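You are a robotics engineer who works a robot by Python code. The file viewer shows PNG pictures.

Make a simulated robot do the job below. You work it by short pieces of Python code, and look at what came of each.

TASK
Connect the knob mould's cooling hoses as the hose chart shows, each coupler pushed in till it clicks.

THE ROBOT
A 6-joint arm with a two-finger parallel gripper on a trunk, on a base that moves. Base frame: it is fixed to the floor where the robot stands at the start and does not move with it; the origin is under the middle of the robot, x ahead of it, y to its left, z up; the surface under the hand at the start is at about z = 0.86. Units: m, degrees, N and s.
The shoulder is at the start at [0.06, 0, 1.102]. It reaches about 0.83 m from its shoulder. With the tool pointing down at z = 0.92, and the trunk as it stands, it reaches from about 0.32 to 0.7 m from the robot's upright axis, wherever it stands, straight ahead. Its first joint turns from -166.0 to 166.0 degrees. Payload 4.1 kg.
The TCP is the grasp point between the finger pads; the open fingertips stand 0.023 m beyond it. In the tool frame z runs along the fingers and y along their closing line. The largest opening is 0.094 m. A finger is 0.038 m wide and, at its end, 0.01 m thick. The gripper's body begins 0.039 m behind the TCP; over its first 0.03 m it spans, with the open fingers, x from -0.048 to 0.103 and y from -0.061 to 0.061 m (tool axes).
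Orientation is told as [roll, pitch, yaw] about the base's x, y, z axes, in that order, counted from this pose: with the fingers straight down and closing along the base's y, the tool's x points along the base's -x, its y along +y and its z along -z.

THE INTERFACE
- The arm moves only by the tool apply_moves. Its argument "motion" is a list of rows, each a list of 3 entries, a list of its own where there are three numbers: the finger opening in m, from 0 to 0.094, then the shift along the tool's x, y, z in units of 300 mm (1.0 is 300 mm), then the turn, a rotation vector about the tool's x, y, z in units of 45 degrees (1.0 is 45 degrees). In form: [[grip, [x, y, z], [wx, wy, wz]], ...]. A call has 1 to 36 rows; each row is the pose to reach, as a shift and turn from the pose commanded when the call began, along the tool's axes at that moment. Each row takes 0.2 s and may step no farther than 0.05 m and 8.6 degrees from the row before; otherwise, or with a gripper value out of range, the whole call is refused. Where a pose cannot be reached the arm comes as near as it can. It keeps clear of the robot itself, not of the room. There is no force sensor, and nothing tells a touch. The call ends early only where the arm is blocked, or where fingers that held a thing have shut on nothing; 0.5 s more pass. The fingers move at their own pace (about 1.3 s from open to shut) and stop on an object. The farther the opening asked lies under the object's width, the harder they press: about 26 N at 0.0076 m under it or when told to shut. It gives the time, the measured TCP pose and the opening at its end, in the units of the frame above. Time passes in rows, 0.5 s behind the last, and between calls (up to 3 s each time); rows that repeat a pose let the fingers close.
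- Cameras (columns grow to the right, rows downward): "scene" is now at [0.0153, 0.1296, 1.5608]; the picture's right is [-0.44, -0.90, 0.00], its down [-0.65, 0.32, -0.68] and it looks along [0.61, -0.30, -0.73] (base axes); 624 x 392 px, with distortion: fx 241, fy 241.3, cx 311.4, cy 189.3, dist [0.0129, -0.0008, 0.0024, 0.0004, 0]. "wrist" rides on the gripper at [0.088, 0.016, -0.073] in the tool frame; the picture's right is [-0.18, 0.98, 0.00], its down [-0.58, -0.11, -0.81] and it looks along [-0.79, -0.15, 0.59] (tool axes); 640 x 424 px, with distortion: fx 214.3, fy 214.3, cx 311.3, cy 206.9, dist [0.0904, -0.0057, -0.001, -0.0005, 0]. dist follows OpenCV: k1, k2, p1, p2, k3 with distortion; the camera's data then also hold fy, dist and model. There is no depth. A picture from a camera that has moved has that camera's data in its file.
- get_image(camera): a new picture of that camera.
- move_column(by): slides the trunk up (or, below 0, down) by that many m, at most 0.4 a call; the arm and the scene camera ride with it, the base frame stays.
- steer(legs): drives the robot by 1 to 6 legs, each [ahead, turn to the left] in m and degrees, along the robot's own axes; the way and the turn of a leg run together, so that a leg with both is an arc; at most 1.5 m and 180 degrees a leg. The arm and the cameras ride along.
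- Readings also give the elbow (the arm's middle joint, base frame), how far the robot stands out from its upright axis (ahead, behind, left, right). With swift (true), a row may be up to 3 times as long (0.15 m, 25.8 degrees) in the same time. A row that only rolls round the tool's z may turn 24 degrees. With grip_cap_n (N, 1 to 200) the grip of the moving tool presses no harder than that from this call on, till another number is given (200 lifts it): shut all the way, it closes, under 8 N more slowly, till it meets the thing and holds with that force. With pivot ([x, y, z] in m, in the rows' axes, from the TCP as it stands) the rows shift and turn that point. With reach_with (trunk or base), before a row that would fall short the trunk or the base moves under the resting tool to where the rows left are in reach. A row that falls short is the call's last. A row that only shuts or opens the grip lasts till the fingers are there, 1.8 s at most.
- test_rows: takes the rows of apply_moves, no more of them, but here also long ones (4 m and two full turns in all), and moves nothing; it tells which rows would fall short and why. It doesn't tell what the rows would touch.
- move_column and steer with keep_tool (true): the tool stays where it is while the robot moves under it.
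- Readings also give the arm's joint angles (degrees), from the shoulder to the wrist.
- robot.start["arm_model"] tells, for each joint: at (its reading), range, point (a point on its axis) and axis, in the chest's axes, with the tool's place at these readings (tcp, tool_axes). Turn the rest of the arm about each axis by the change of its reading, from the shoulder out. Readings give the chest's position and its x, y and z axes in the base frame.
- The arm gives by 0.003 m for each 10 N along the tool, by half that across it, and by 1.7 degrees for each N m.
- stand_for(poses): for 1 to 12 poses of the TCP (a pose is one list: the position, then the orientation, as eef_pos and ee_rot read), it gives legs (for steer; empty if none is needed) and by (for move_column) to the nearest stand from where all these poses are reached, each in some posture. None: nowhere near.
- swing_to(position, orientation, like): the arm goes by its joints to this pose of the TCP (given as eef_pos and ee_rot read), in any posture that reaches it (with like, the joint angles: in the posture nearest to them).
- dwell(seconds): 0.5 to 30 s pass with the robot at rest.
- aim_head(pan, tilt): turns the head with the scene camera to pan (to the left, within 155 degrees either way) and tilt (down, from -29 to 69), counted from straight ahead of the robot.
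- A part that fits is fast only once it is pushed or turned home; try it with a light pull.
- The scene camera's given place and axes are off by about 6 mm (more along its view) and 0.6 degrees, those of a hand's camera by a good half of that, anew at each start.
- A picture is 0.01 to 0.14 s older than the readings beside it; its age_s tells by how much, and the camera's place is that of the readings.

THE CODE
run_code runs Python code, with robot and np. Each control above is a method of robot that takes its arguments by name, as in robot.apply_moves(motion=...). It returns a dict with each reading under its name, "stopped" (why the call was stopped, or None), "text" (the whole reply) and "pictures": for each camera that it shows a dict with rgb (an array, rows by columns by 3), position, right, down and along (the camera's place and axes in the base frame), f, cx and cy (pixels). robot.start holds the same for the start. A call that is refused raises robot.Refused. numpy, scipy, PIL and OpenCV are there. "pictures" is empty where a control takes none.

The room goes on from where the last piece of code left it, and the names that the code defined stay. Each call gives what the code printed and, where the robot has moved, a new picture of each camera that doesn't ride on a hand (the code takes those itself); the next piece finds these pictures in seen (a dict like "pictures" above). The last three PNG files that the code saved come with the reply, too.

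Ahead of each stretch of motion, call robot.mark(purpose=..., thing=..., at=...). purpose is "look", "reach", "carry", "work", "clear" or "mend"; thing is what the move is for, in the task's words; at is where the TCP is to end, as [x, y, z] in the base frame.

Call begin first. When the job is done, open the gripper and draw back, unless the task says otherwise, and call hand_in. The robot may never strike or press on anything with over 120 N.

Request:
begin()

```text
The code runs in /workdir/runs/start0.
time: 0.0
eef_pos: [0.4171, 0.1014, 1.3015]
ee_rot: [0.1, 0.1, 0.0]
grip_width: 0.0942
joint angles: [-15.8, 0.6, 0.0, 84.5, 0.0, 94.9, 15.8]
elbow: [0.0951, 0.0111, 1.4121]
trunk travel left (down, up): [-0.532, 0.058]
robot x, y, heading: [0.0003, -0.0031, 0.0]
stands out: [0.466, 0.255, 0.268, 0.268]
chest position: [0.0004, -0.0006, 1.1019]
chest axes: [[1.0, 0.0, 0.0], [0.0, 1.0, -0.0001], [0.0, 0.0001, 1.0]]
head pan, tilt: [-26.1, 46.8]
at 0 s; pictures: scene
```

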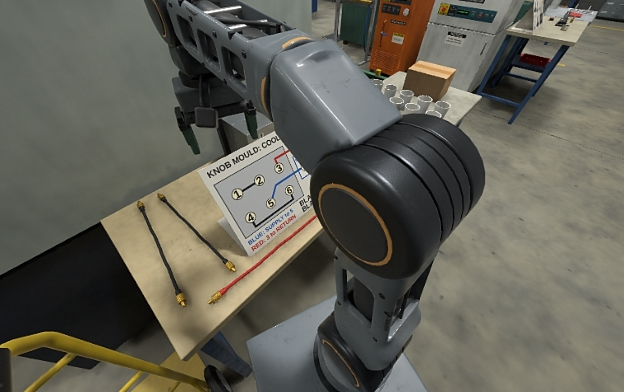

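```python
from PIL import Image
import cv2, json
print(robot.start.keys())
print(robot.start['arm_model'])
def save(p,name,s=2):
    im=Image.fromarray(p['rgb']); im=im.resize((int(im.width*s),int(im.height*s)),Image.LANCZOS); im.save(name)
r=robot.get_image(camera='wrist'); w0=r['pictures']['wrist']; print(r['text']); print({k:v for k,v in w0.items() if k!='rgb'})
r=robot.get_image(camera='scene'); s0=r['pictures']['scene'];print({k:v for k,v in s0.items() if k!='rgb'})
save(w0,'w0.png',2.5); save(s0,'s0.png',2.5)
```

```text
dict_keys(['stopped', 'text', 'time', 'eef_pos', 'ee_rot', 'grip_width', 'joint angles', 'elbow', 'trunk travel left (down, up)', 'robot x, y, heading', 'stands out', 'chest position', 'chest axes', 'head pan, tilt', 'pictures', 'arm_model'])
{'at': [-15.81, 0.56, 0.0, 84.53, 0.0, 94.9, 15.81], 'range': [[-164.0, 164.0], [-84.0, 118.0], [0.0, 0.0], [2.0, 147.0], [-164.0, 164.0], [-115.0, 115.0], [-172.0, 172.0]], 'point': [[0.06, -0.0001, -0.1608], [0.06, -0.0001, 0.0001], [0.0609, 0.0002, 0.0937], [0.0978, 0.0106, 0.3119], [0.1982, 0.039, 0.3572], [0.4177, 0.1012, 0.3768], [0.4178, 0.1012, 0.3068]], 'axis': [[0.0, 0.0001, -1.0], [-0.2725, 0.9622, 0.0001], [0.0, 0.0, 0.0], [-0.2725, 0.9622, 0.0001], [0.9586, 0.2715, 0.0855], [-0.2725, 0.9622, 0.0], [0.0001, 0.0, -1.0]], 'slides': [False, False, False, False, False, False, False], 'tcp': [0.4178, 0.1012, 0.1998], 'tool_axes': [[-1.0, 0.0, -0.0001], [0.0, 1.0, 0.0], [0.0001, 0.0, -1.0]]}
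taken
{'position': array([0.3295, 0.1179, 1.3758]), 'right': array([ 0.1831,  0.9831, -0.0013]), 'down': array([ 0.5808, -0.1072,  0.807 ]), 'along': array([ 0.7932, -0.1485, -0.5906]), 'f': 214.3, 'cx': 311.3, 'cy': 206.9, 'fy': 214.3, 'dist': array([ 0.0904, -0.0057, -0.001 , -0.0005,  0.    ]), 'model': 'radial', 'age_s': 0.023}
{'position': array([0.0153, 0.1296, 1.5608]), 'right': array([-4.401e-01, -8.980e-01,  1.000e-04]), 'down': array([-0.6547,  0.3208, -0.6845]), 'along': array([ 0.6146, -0.3013, -0.7291]), 'f': 241.0, 'cx': 311.4, 'cy': 189.3, 'fy': 241.3, 'dist': array([ 0.0129, -0.0008,  0.0024,  0.0004,  0.    ]), 'model': 'radial', 'age_s': 0.049}
at 0 s; pictures: w0.png, s0.png
```

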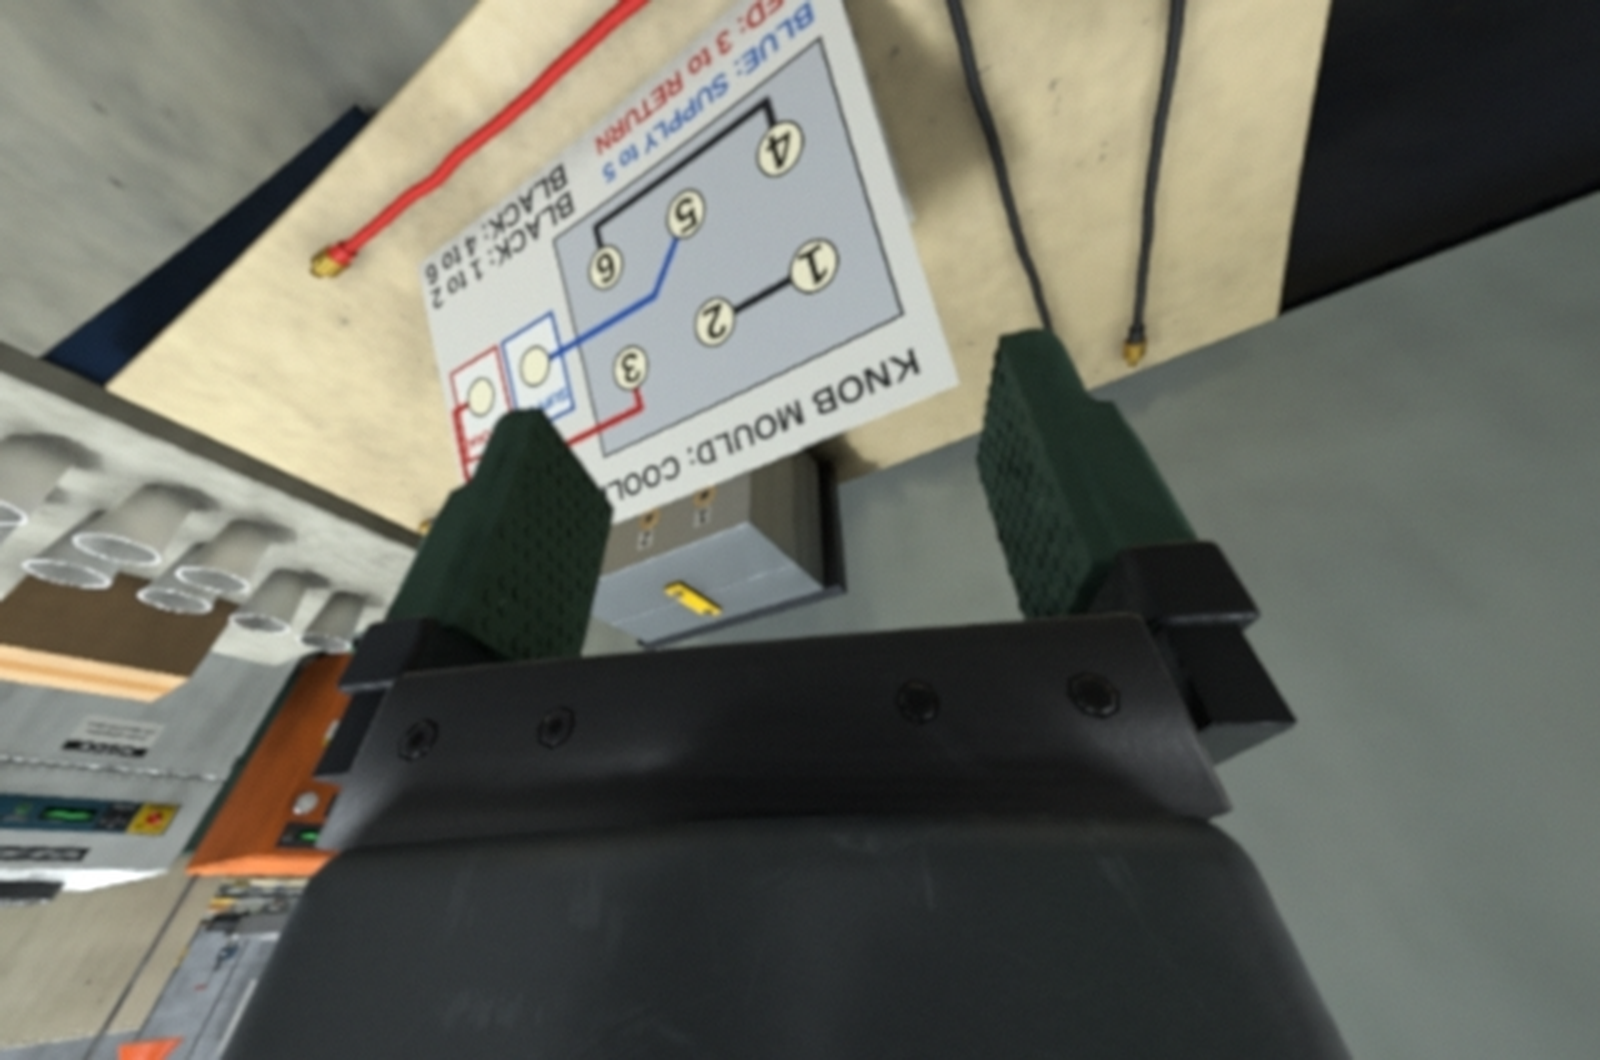

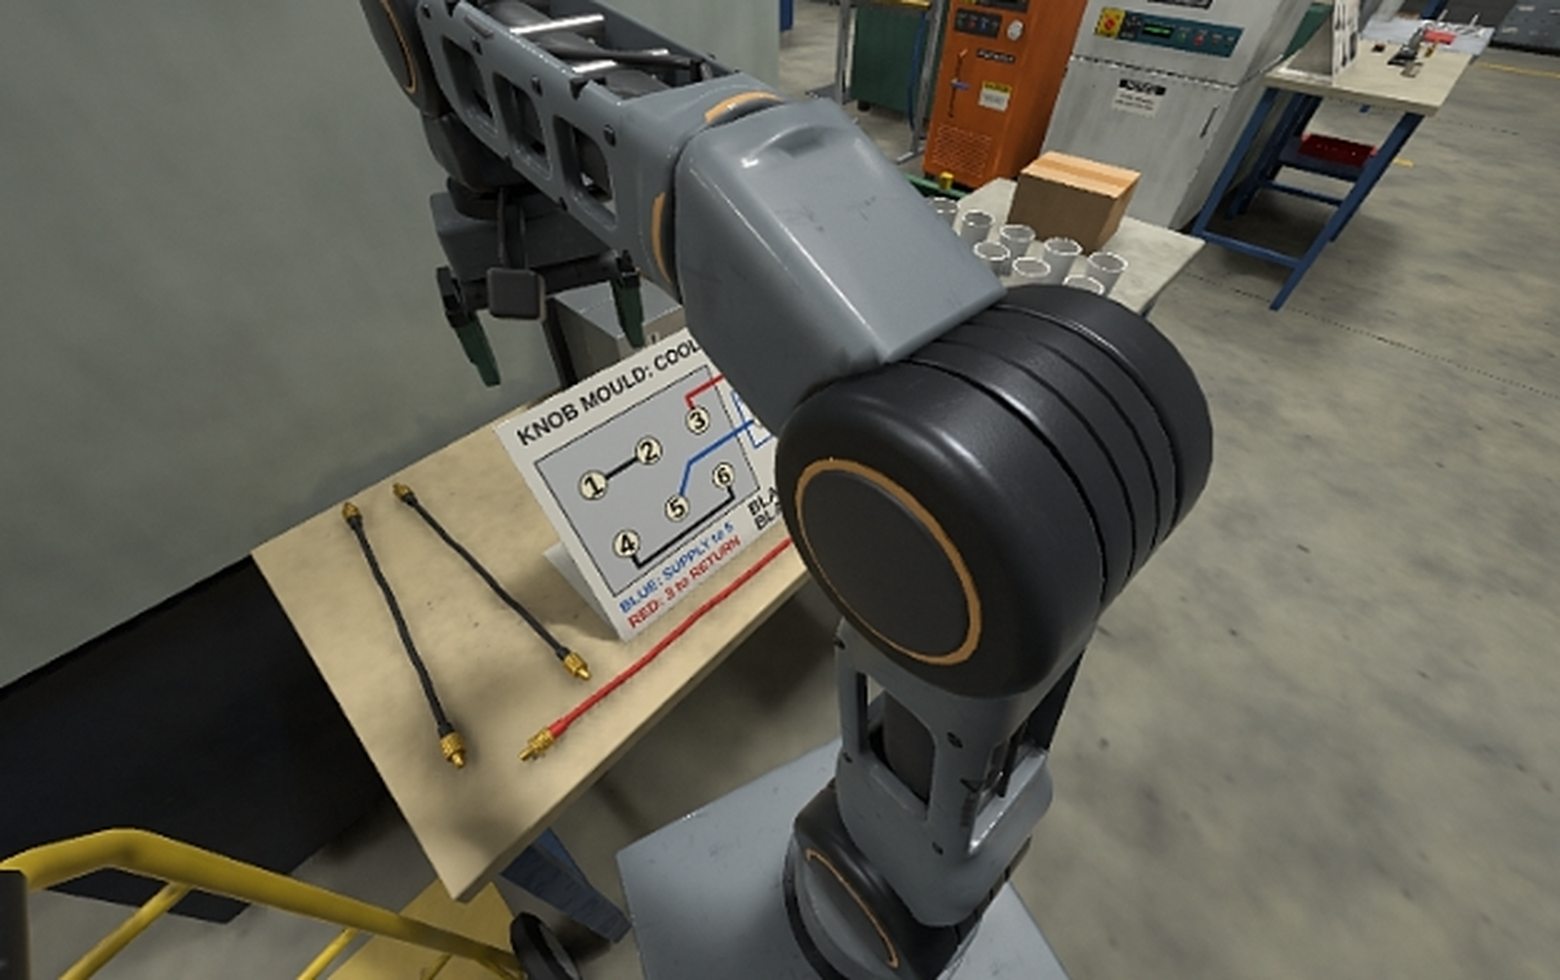

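```python
from scipy.spatial.transform import Rotation as Rot, Slerp
np.set_printoptions(precision=4,suppress=True,linewidth=150)
def K(p): return np.array([[p['f'],0,p['cx']],[0,p.get('fy',p['f']),p['cy']],[0,0,1.]])
def CR(p): return np.array([p['right'],p['down'],p['along']]).T
def ray(p,uv):
    n=cv2.undistortPointsIter(np.array([[uv]],float),K(p),np.array(p['dist'],float),None,None,(3,100,1e-9))[0,0]
    d=CR(p)@np.array([n[0],n[1],1]); return np.array(p['position']),d/np.linalg.norm(d)
def onz(p,uv,z):
    o,d=ray(p,uv); return o+d*(z-o[2])/d[2]
def onplane(p,uv,p0,n):
    o,d=ray(p,uv); return o+d*np.dot(np.array(p0)-o,n)/np.dot(d,n)
def proj(p,X):
    X=np.atleast_2d(np.array(X,float)); c=(X-p['position'])@CR(p)
    uv,_=cv2.projectPoints(c,np.zeros(3),np.zeros(3),K(p),np.array(p['dist'],float)); return uv[:,0,:]
def tri(obs):
    A=np.zeros((3,3));b=np.zeros(3);rs=[]
    for p,uv in obs:
        o,d=ray(p,uv); M=np.eye(3)-np.outer(d,d);A+=M;b+=M@o;rs.append((o,M))
    X=np.linalg.solve(A,b); return X,[round(float(np.linalg.norm(M@(X-o))),4) for o,M in rs]
A=lambda *a: np.array(a,float)
S=2.5
for n,a,b in [('chart TL',(495,425),(957,383)),('1',(594,485),(815,266)),('3',(697,419),(631,368)),('4',(627,545),(780,148)),('6',(724,475),(605,268)),('table far left',(250,552),(1280,316)),('blk far tip',(349,503),(1133,365)),('mould corner',(553,296),(825,585))]:
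    print(n,tri([(s0,A(*a)/S),(w0,A(*b)/S)]))
for n,a in [('table near left',(455,897)),('far left',(250,552)),('near edge',(805,568)),('chart BL',(622,640)),('chart back',(545,555)),('blk1 near',(453,748)),('blk1 far',(351,514)),('blk2 near',(575,664)),('blk2 far',(403,492)),('red left',(538,745))]:
    print(n,onz(s0,A(*a)/S,0.86))
for n,a in [('red right',(328,262)),('table near right',(108,385)),('brass?',(428,525)),('mould base',(835,480)),('chart BR',(420,262))]:
    print(n,onz(w0,A(*a)/S,0.86))
```

```text
chart TL (array([0.5255, 0.179 , 1.1627]), [0.007, 0.007])
1 (array([0.4981, 0.1119, 1.0746]), [0.0043, 0.0043])
3 (array([ 0.5384, -0.0196,  1.085 ]), [0.0005, 0.0005])
4 (array([0.4672, 0.0981, 0.9959]), [0.0052, 0.0052])
6 (array([ 0.5115, -0.0384,  1.0063]), [0.0019, 0.0019])
table far left (array([0.7707, 0.5572, 0.8747]), [0.0098, 0.0098])
blk far tip (array([0.7823, 0.4258, 0.898 ]), [0.0097, 0.0097])
mould corner (array([0.4474, 0.1054, 1.3183]), [0.0073, 0.0073])
table near left [0.2454 0.3611 0.86  ]
far left [0.7996 0.5762 0.86  ]
near edge [ 0.428  -0.1137  0.86  ]
chart BL [0.4341 0.1446 0.86  ]
chart back [0.6096 0.2057 0.86  ]
blk1 near [0.3905 0.349  0.86  ]
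blk1 far [0.8135 0.4494 0.86  ]
blk2 near [0.4285 0.2051 0.86  ]
blk2 far [0.8267 0.3779 0.86  ]
red left [0.3516 0.2639 0.86  ]
red right [ 0.5427 -0.3565  0.86  ]
table near right [ 0.6377 -0.7097  0.86  ]
brass? [ 0.9415 -0.5694  0.86  ]
mould base [0.9454 0.0883 0.86  ]
chart BR [ 0.5538 -0.2732  0.86  ]
at 0 s; pictures: none, as the robot has not moved
```

```python
from PIL import ImageDraw
def crop(p,box,name,s=6,marks=None,grid=20,rot=False):
    x0,y0,x1,y1=box
    im=Image.fromarray(p['rgb']).crop(box).resize((int((x1-x0)*s),int((y1-y0)*s)),Image.BICUBIC)
    d=ImageDraw.Draw(im)
    if grid:
        for x in range((x0//grid+1)*grid,x1,grid):
            X=(x-x0+.5)*s; d.line([X,0,X,10],fill='yellow'); d.text((X+2,10),str(x),fill='yellow')
        for y in range((y0//grid+1)*grid,y1,grid):
            Y=(y-y0+.5)*s; d.line([0,Y,10,Y],fill='yellow'); d.text((12,Y-4),str(y),fill='yellow')
    if marks is not None:
        for u,v in marks:
            X=(u-x0+.5)*s;Y=(v-y0+.5)*s; d.ellipse([X-2,Y-2,X+2,Y+2],fill='magenta')
    im.save(name)
crop(s0,(190,90,320,190),'a.png',10)
crop(s0,(160,245,260,320),'b.png',12)
crop(w0,(220,160,360,270),'c.png',9)
```

```text
at 0 s; pictures: a.png, b.png, c.png
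```

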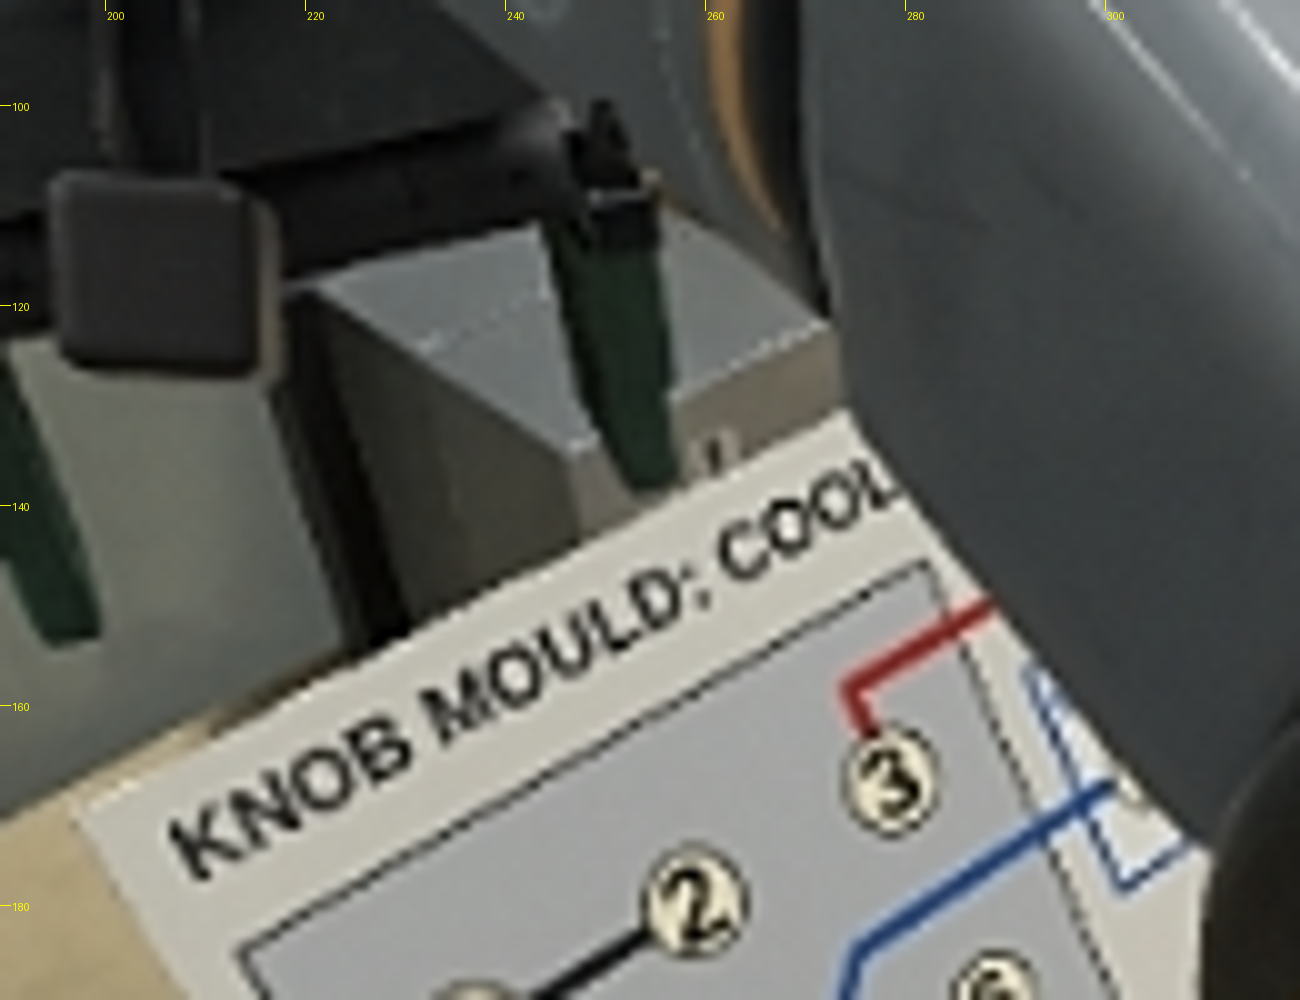

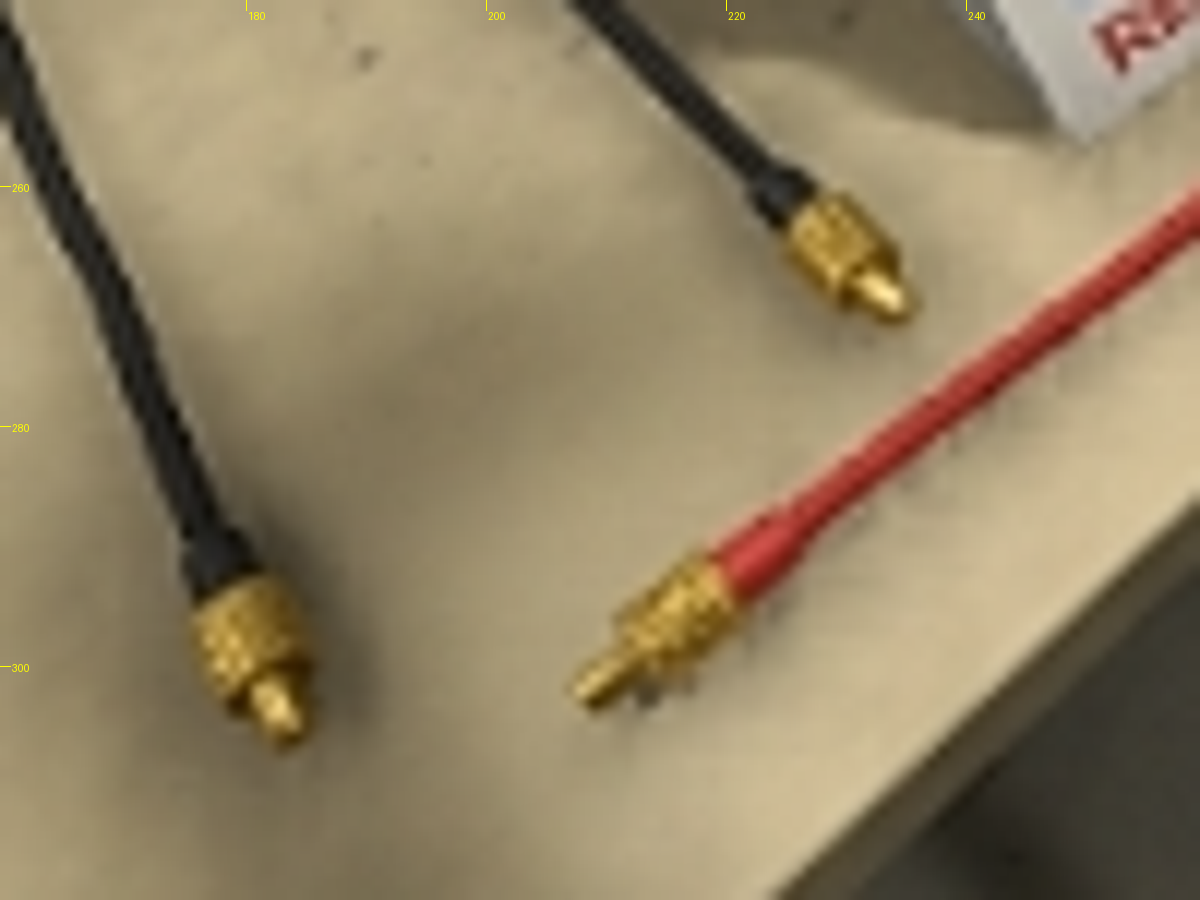

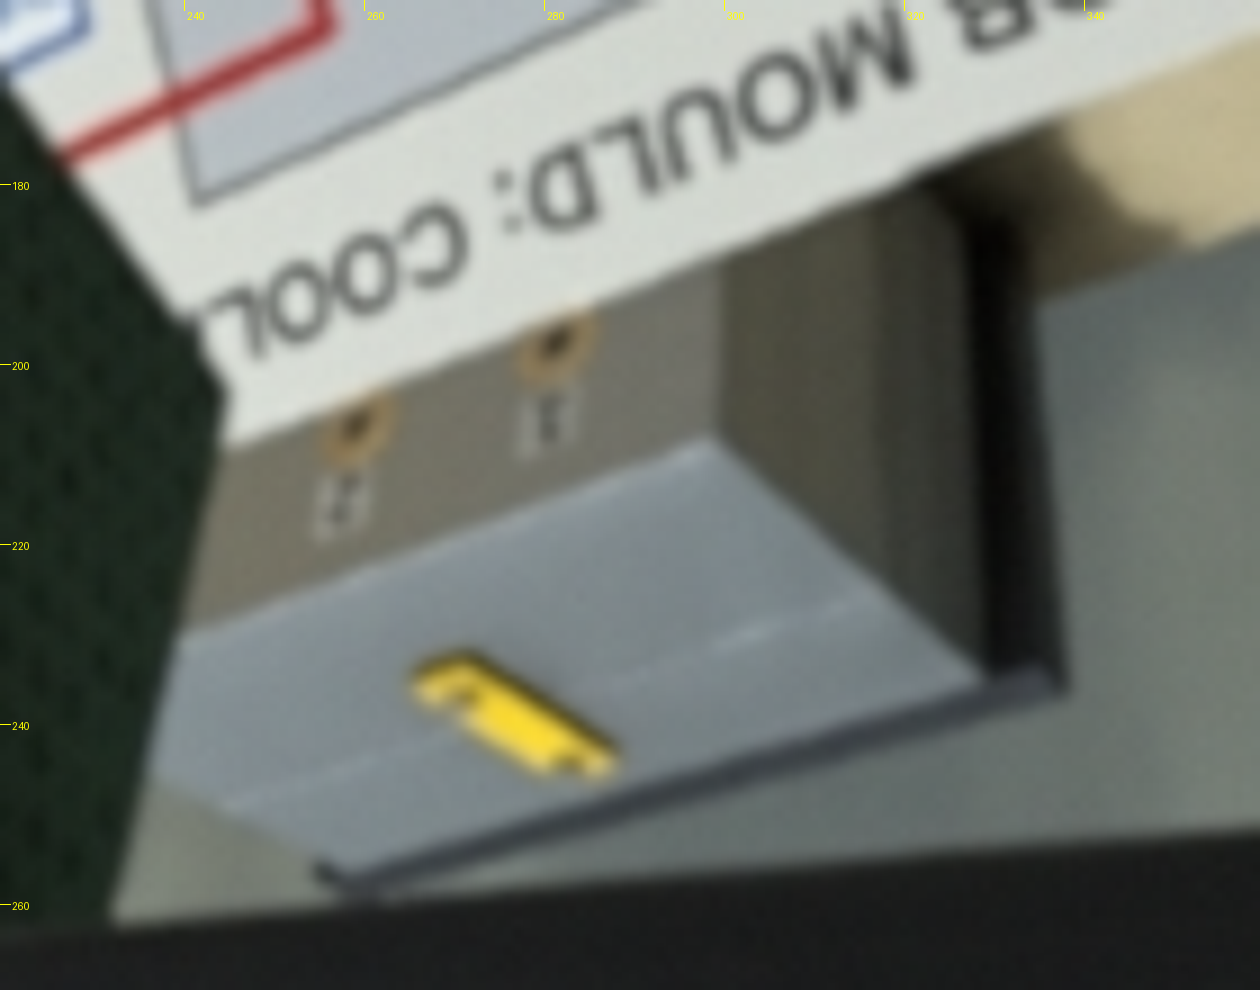

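```python
print(tri([(s0,(246,134)),(w0,(298.5,208))]))
print(tri([(s0,(260.5,134)),(w0,(280.5,206))]))
for z in [1.0,1.05,1.08,1.1,1.12,1.15]:
    print(z,onz(s0,(246,134),z),onz(w0,(298.5,208),z),onz(w0,(338,236),z),onz(w0,(329,235),z))
print(onz(w0,(334,186),.86),onz(w0,(327,184),.86))
for z in [1.08,1.1,1.12,1.15,1.17]:
    print(z,onz(s0,(197.5,170),z),onz(s0,(274,130),z),onz(w0,(382.5,153),z),onz(w0,(245,209),z))
print(onz(s0,(249.5,256),.86),onz(w0,(168,104.5),.86))
```

```text
(array([0.5925, 0.0462, 1.1834]), [0.0041, 0.0041])
(array([ 0.6507, -0.0054,  1.1318]), [0.0051, 0.0051])
1.0 [0.8821 0.001  1.    ] [ 0.8328 -0.0152  1.    ] [1.0278 0.086  1.    ] [1.0146 0.0548 1.    ]
1.05 [0.8048 0.0124 1.05  ] [0.7658 0.0025 1.05  ] [0.9349 0.0903 1.05  ] [0.9235 0.0632 1.05  ]
1.08 [0.7584 0.0193 1.08  ] [0.7256 0.0131 1.08  ] [0.8792 0.0928 1.08  ] [0.8688 0.0682 1.08  ]
1.1 [0.7275 0.0239 1.1   ] [0.6988 0.0202 1.1   ] [0.842  0.0945 1.1   ] [0.8323 0.0716 1.1   ]
1.12 [0.6966 0.0285 1.12  ] [0.6721 0.0273 1.12  ] [0.8048 0.0962 1.12  ] [0.7959 0.0749 1.12  ]
1.15 [0.6502 0.0354 1.15  ] [0.6319 0.0379 1.15  ] [0.7491 0.0987 1.15  ] [0.7412 0.08   1.15  ]
[0.9122 0.0916 0.86  ] [0.897  0.0682 0.86  ]
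1.08 [0.6392 0.1984 1.08  ] [ 0.739  -0.0769  1.08  ] [0.5948 0.1927 1.08  ] [ 0.7068 -0.1112  1.08  ]
1.1 [0.6133 0.1956 1.1   ] [ 0.7089 -0.0683  1.1   ] [0.5769 0.1876 1.1   ] [ 0.6813 -0.0957  1.1   ]
1.12 [0.5873 0.1927 1.12  ] [ 0.6788 -0.0597  1.12  ] [0.5589 0.1825 1.12  ] [ 0.6558 -0.0802  1.12  ]
1.15 [0.5484 0.1884 1.15  ] [ 0.6336 -0.0468  1.15  ] [0.532 0.175 1.15 ] [ 0.6175 -0.057   1.15  ]
1.17 [0.5224 0.1855 1.17  ] [ 0.6035 -0.0382  1.17  ] [0.5141 0.1699 1.17  ] [ 0.592  -0.0415  1.17  ]
[0.4332 0.1426 0.86  ] [ 0.5532 -0.2727  0.86  ]
at 0 s; pictures: none, as the robot has not moved
```

```python
R0=np.diag([-1.,1,-1])
def e2R(e): return Rot.from_euler('xyz',e,degrees=True).as_matrix()@R0
def R2e(R): return Rot.from_matrix(R@R0.T).as_euler('xyz',degrees=True)
st={'r':robot.start,'p':np.array(robot.start['eef_pos']),'R':e2R(robot.start['ee_rot']),'g':0.094}
def sync(r):
    st['r']=r; st['p']=np.array(r['eef_pos']); st['R']=e2R(r['ee_rot'])
def path(wps,step=0.04,ang=7.5,p0=None,Rs=None,smooth=True):
    """wps: list of (p,R,g); returns list of (p,R,g) with eased speed and rounded corners"""
    P=[st['p'] if p0 is None else p0];RR=[st['R'] if Rs is None else Rs];G=[st['g']]
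    for p,R,g in wps:
        P.append(np.array(p,float));RR.append(RR[-1] if R is None else R);G.append(G[-1] if g is None else g)
    c=[0]
    for i in range(1,len(P)):
        c.append(c[-1]+max(np.linalg.norm(P[i]-P[i-1])/step,np.degrees(Rot.from_matrix(RR[i]@RR[i-1].T).magnitude())/ang,1e-3))
    c=np.array(c);n=max(1,int(np.ceil(c[-1]-1e-6)))
    w=np.ones(n)
    if n>=3: w=np.r_[0.45,np.ones(n-1),0.55]
    s=np.minimum(np.cumsum(w)/w.sum()*c[-1],c[-1])
    sl=Slerp(c,Rot.from_matrix(np.array(RR)));P=np.array(P)
    pos=np.array([np.interp(s,c,P[:,k]) for k in range(3)]).T
    if smooth and len(wps)>1 and len(pos)>2:
        q=np.vstack([P[0],pos]); pos[:-1]=.25*q[:-2]+.5*q[1:-1]+.25*q[2:]
    return [(pos[i],sl(s[i]).as_matrix(),G[min(len(G)-1,max(1,int(np.searchsorted(c,s[i]-1e-9))))]) for i in range(len(s))]
def rows(pl):
    return [[float(g),(st['R'].T@(p-st['p'])/0.3).tolist(),(Rot.from_matrix(st['R'].T@R).as_rotvec(degrees=True)/45).tolist()] for p,R,g in pl]
def brief(r): print('t',r['time'],'pos',r['eef_pos'],'rot',r['ee_rot'],'grip',r['grip_width'],'q',r['joint angles'],'stop',r['stopped'])
def run(pl,**kw):
    for i in range(0,len(pl),36):
        ch=pl[i:i+36]
        r=robot.apply_moves(motion=rows(ch),**kw); st['r']=r; st['g']=ch[-1][2]
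        if r['stopped']:
            print(r['text']); sync(r); return r
        st['p'],st['R']=ch[-1][0].copy(),ch[-1][1].copy()
    brief(r); print('  err',np.array(r['eef_pos'])-st['p'],Rot.from_matrix(e2R(r['ee_rot'])@st['R'].T).as_rotvec(degrees=True).round(2))
    return r
def go(wps,step=0.04,ang=7.5,**kw): return run(path(wps,step,ang),**kw)
def test(wps,step=0.04,ang=7.5):
    pl=path(wps,step,ang)
    if len(pl)>36: pl=[pl[int(i)] for i in np.linspace(0,len(pl)-1,36)]
    print(robot.test_rows(motion=rows(pl))['text'])
def pic(c='wrist'):
    p=robot.get_image(camera=c)['pictures'][c]; p['tcp']=np.array(st['r']['eef_pos']); p['R']=e2R(st['r']['ee_rot']); return p
test([(A(0.56,-0.12,1.31),e2R([0,-12,5]),None),(A(0.49,-0.36,1.26),e2R([0,-15,22]),None)])
```

```text
every row is in reach
at 0 s; pictures: scene
```

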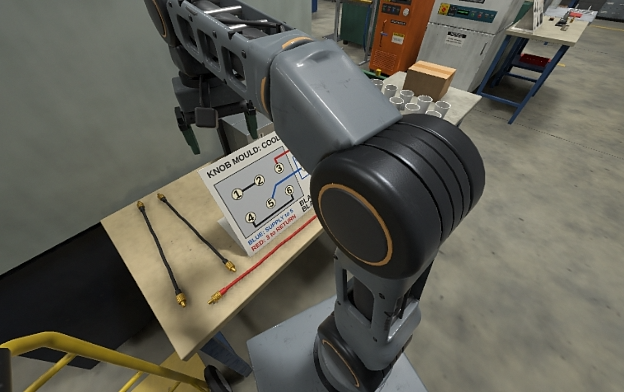

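```python
tp=A(0.55,-0.27,1.27);tR=e2R([0,-12,12])
test([(tp,tR,None)])
robot.mark(purpose='look',thing='knob mould and its ports',at=tp.tolist())
r=go([(tp,tR,None)])
w1=pic();s1=pic('scene');save(w1,'w1.png',2.5);save(s1,'s1.png',2.5)
print(r['text'])
```

```text
every row is in reach
t 2.7 pos [0.55, -0.272, 1.2709] rot [0.2, -12.1, 12.2] grip 0.0942 q [31.7, 36.1, 0.0, 41.0, 8.5, 94.1, -42.6] stop None
  err [ 0.     -0.002   0.0009] [ 0.21 -0.06  0.24]
time: 2.7
eef_pos: [0.55, -0.272, 1.2709]
ee_rot: [0.2, -12.1, 12.2]
grip_width: 0.0942
joint angles: [31.7, 36.1, 0.0, 41.0, 8.5, 94.1, -42.6]
elbow: [0.2405, -0.1122, 1.3342]
joints allow a turn about the tool's z of: [210.0, -130.0]
trunk travel left (down, up): [-0.532, 0.058]
robot x, y, heading: [0.0003, -0.0031, 0.0]
stands out: [0.59, 0.255, 0.268, 0.338]
chest position: [0.0005, -0.0006, 1.1019]
chest axes: [[1.0, 0.0, -0.0001], [0.0, 1.0, -0.0001], [0.0001, 0.0001, 1.0]]
head pan, tilt: [-26.1, 46.8]
at 3 s; pictures: scene, w1.png, s1.png
```

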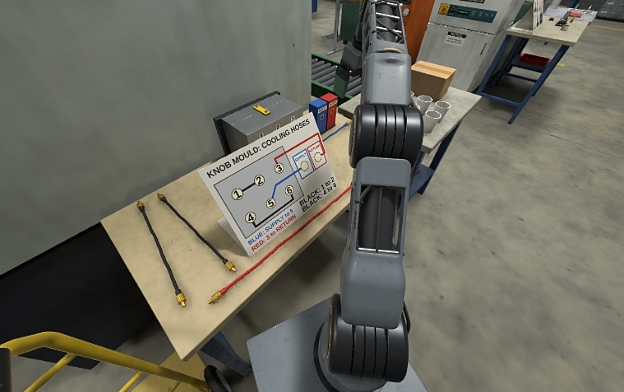

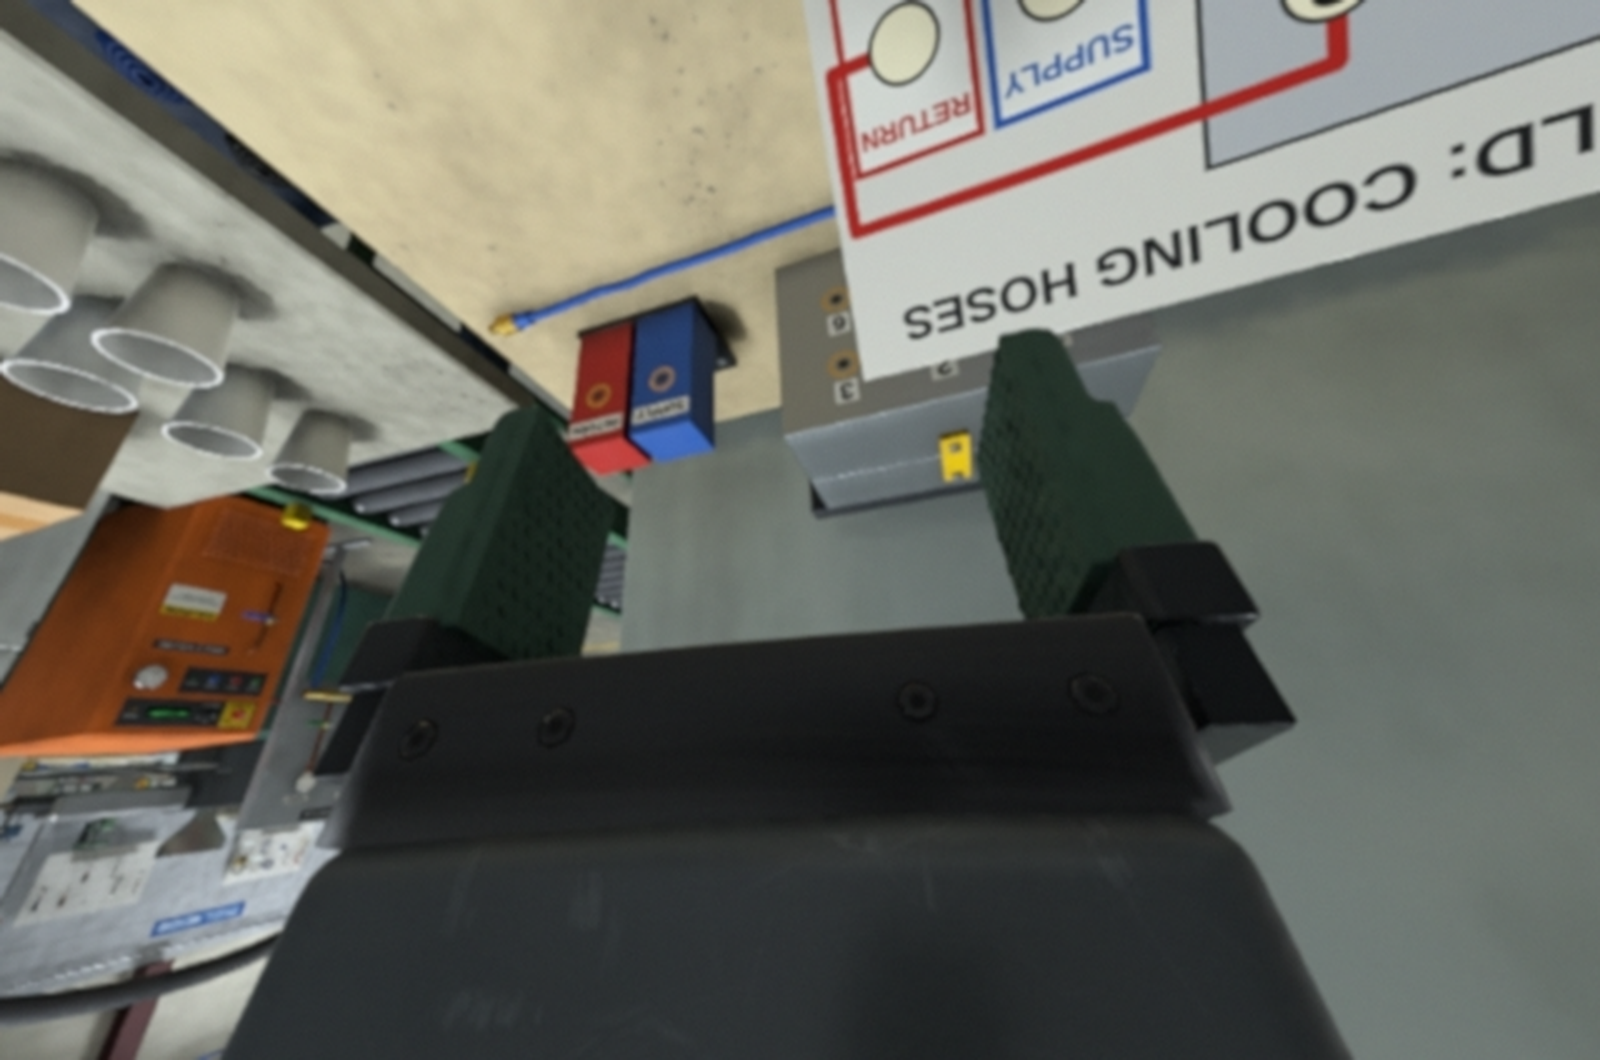

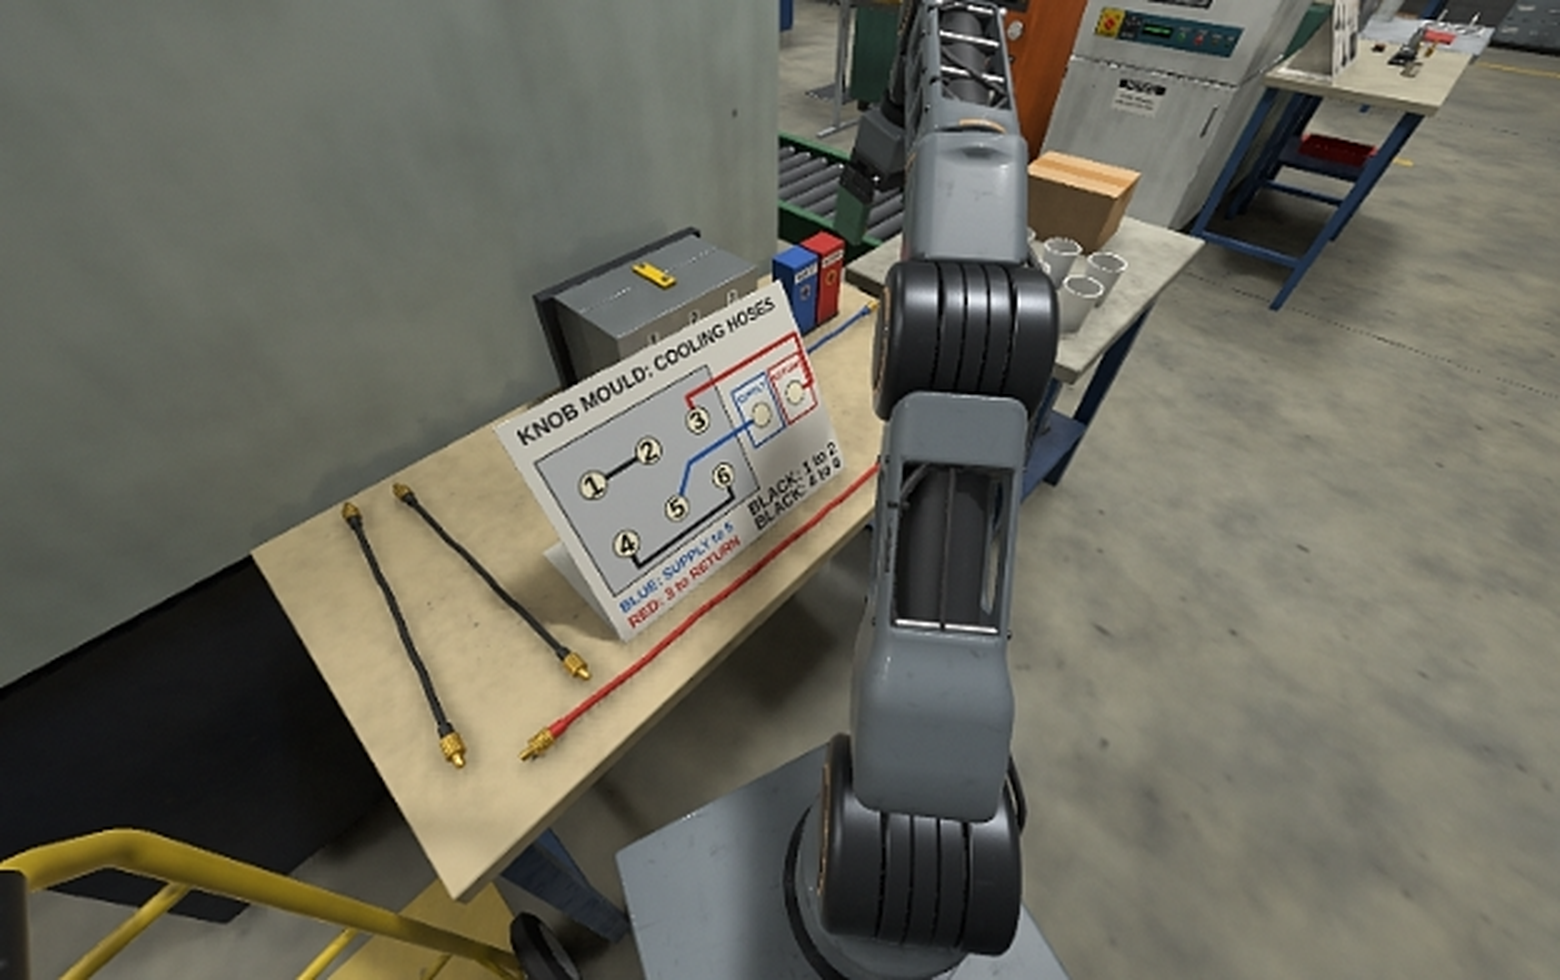

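```python
crop(s1,(195,80,360,200),'a.png',9)
crop(w1,(185,90,355,215),'b.png',9)
crop(w1,(320,90,490,215),'c.png',9)
```

```text
at 3 s; pictures: a.png, b.png, c.png
```

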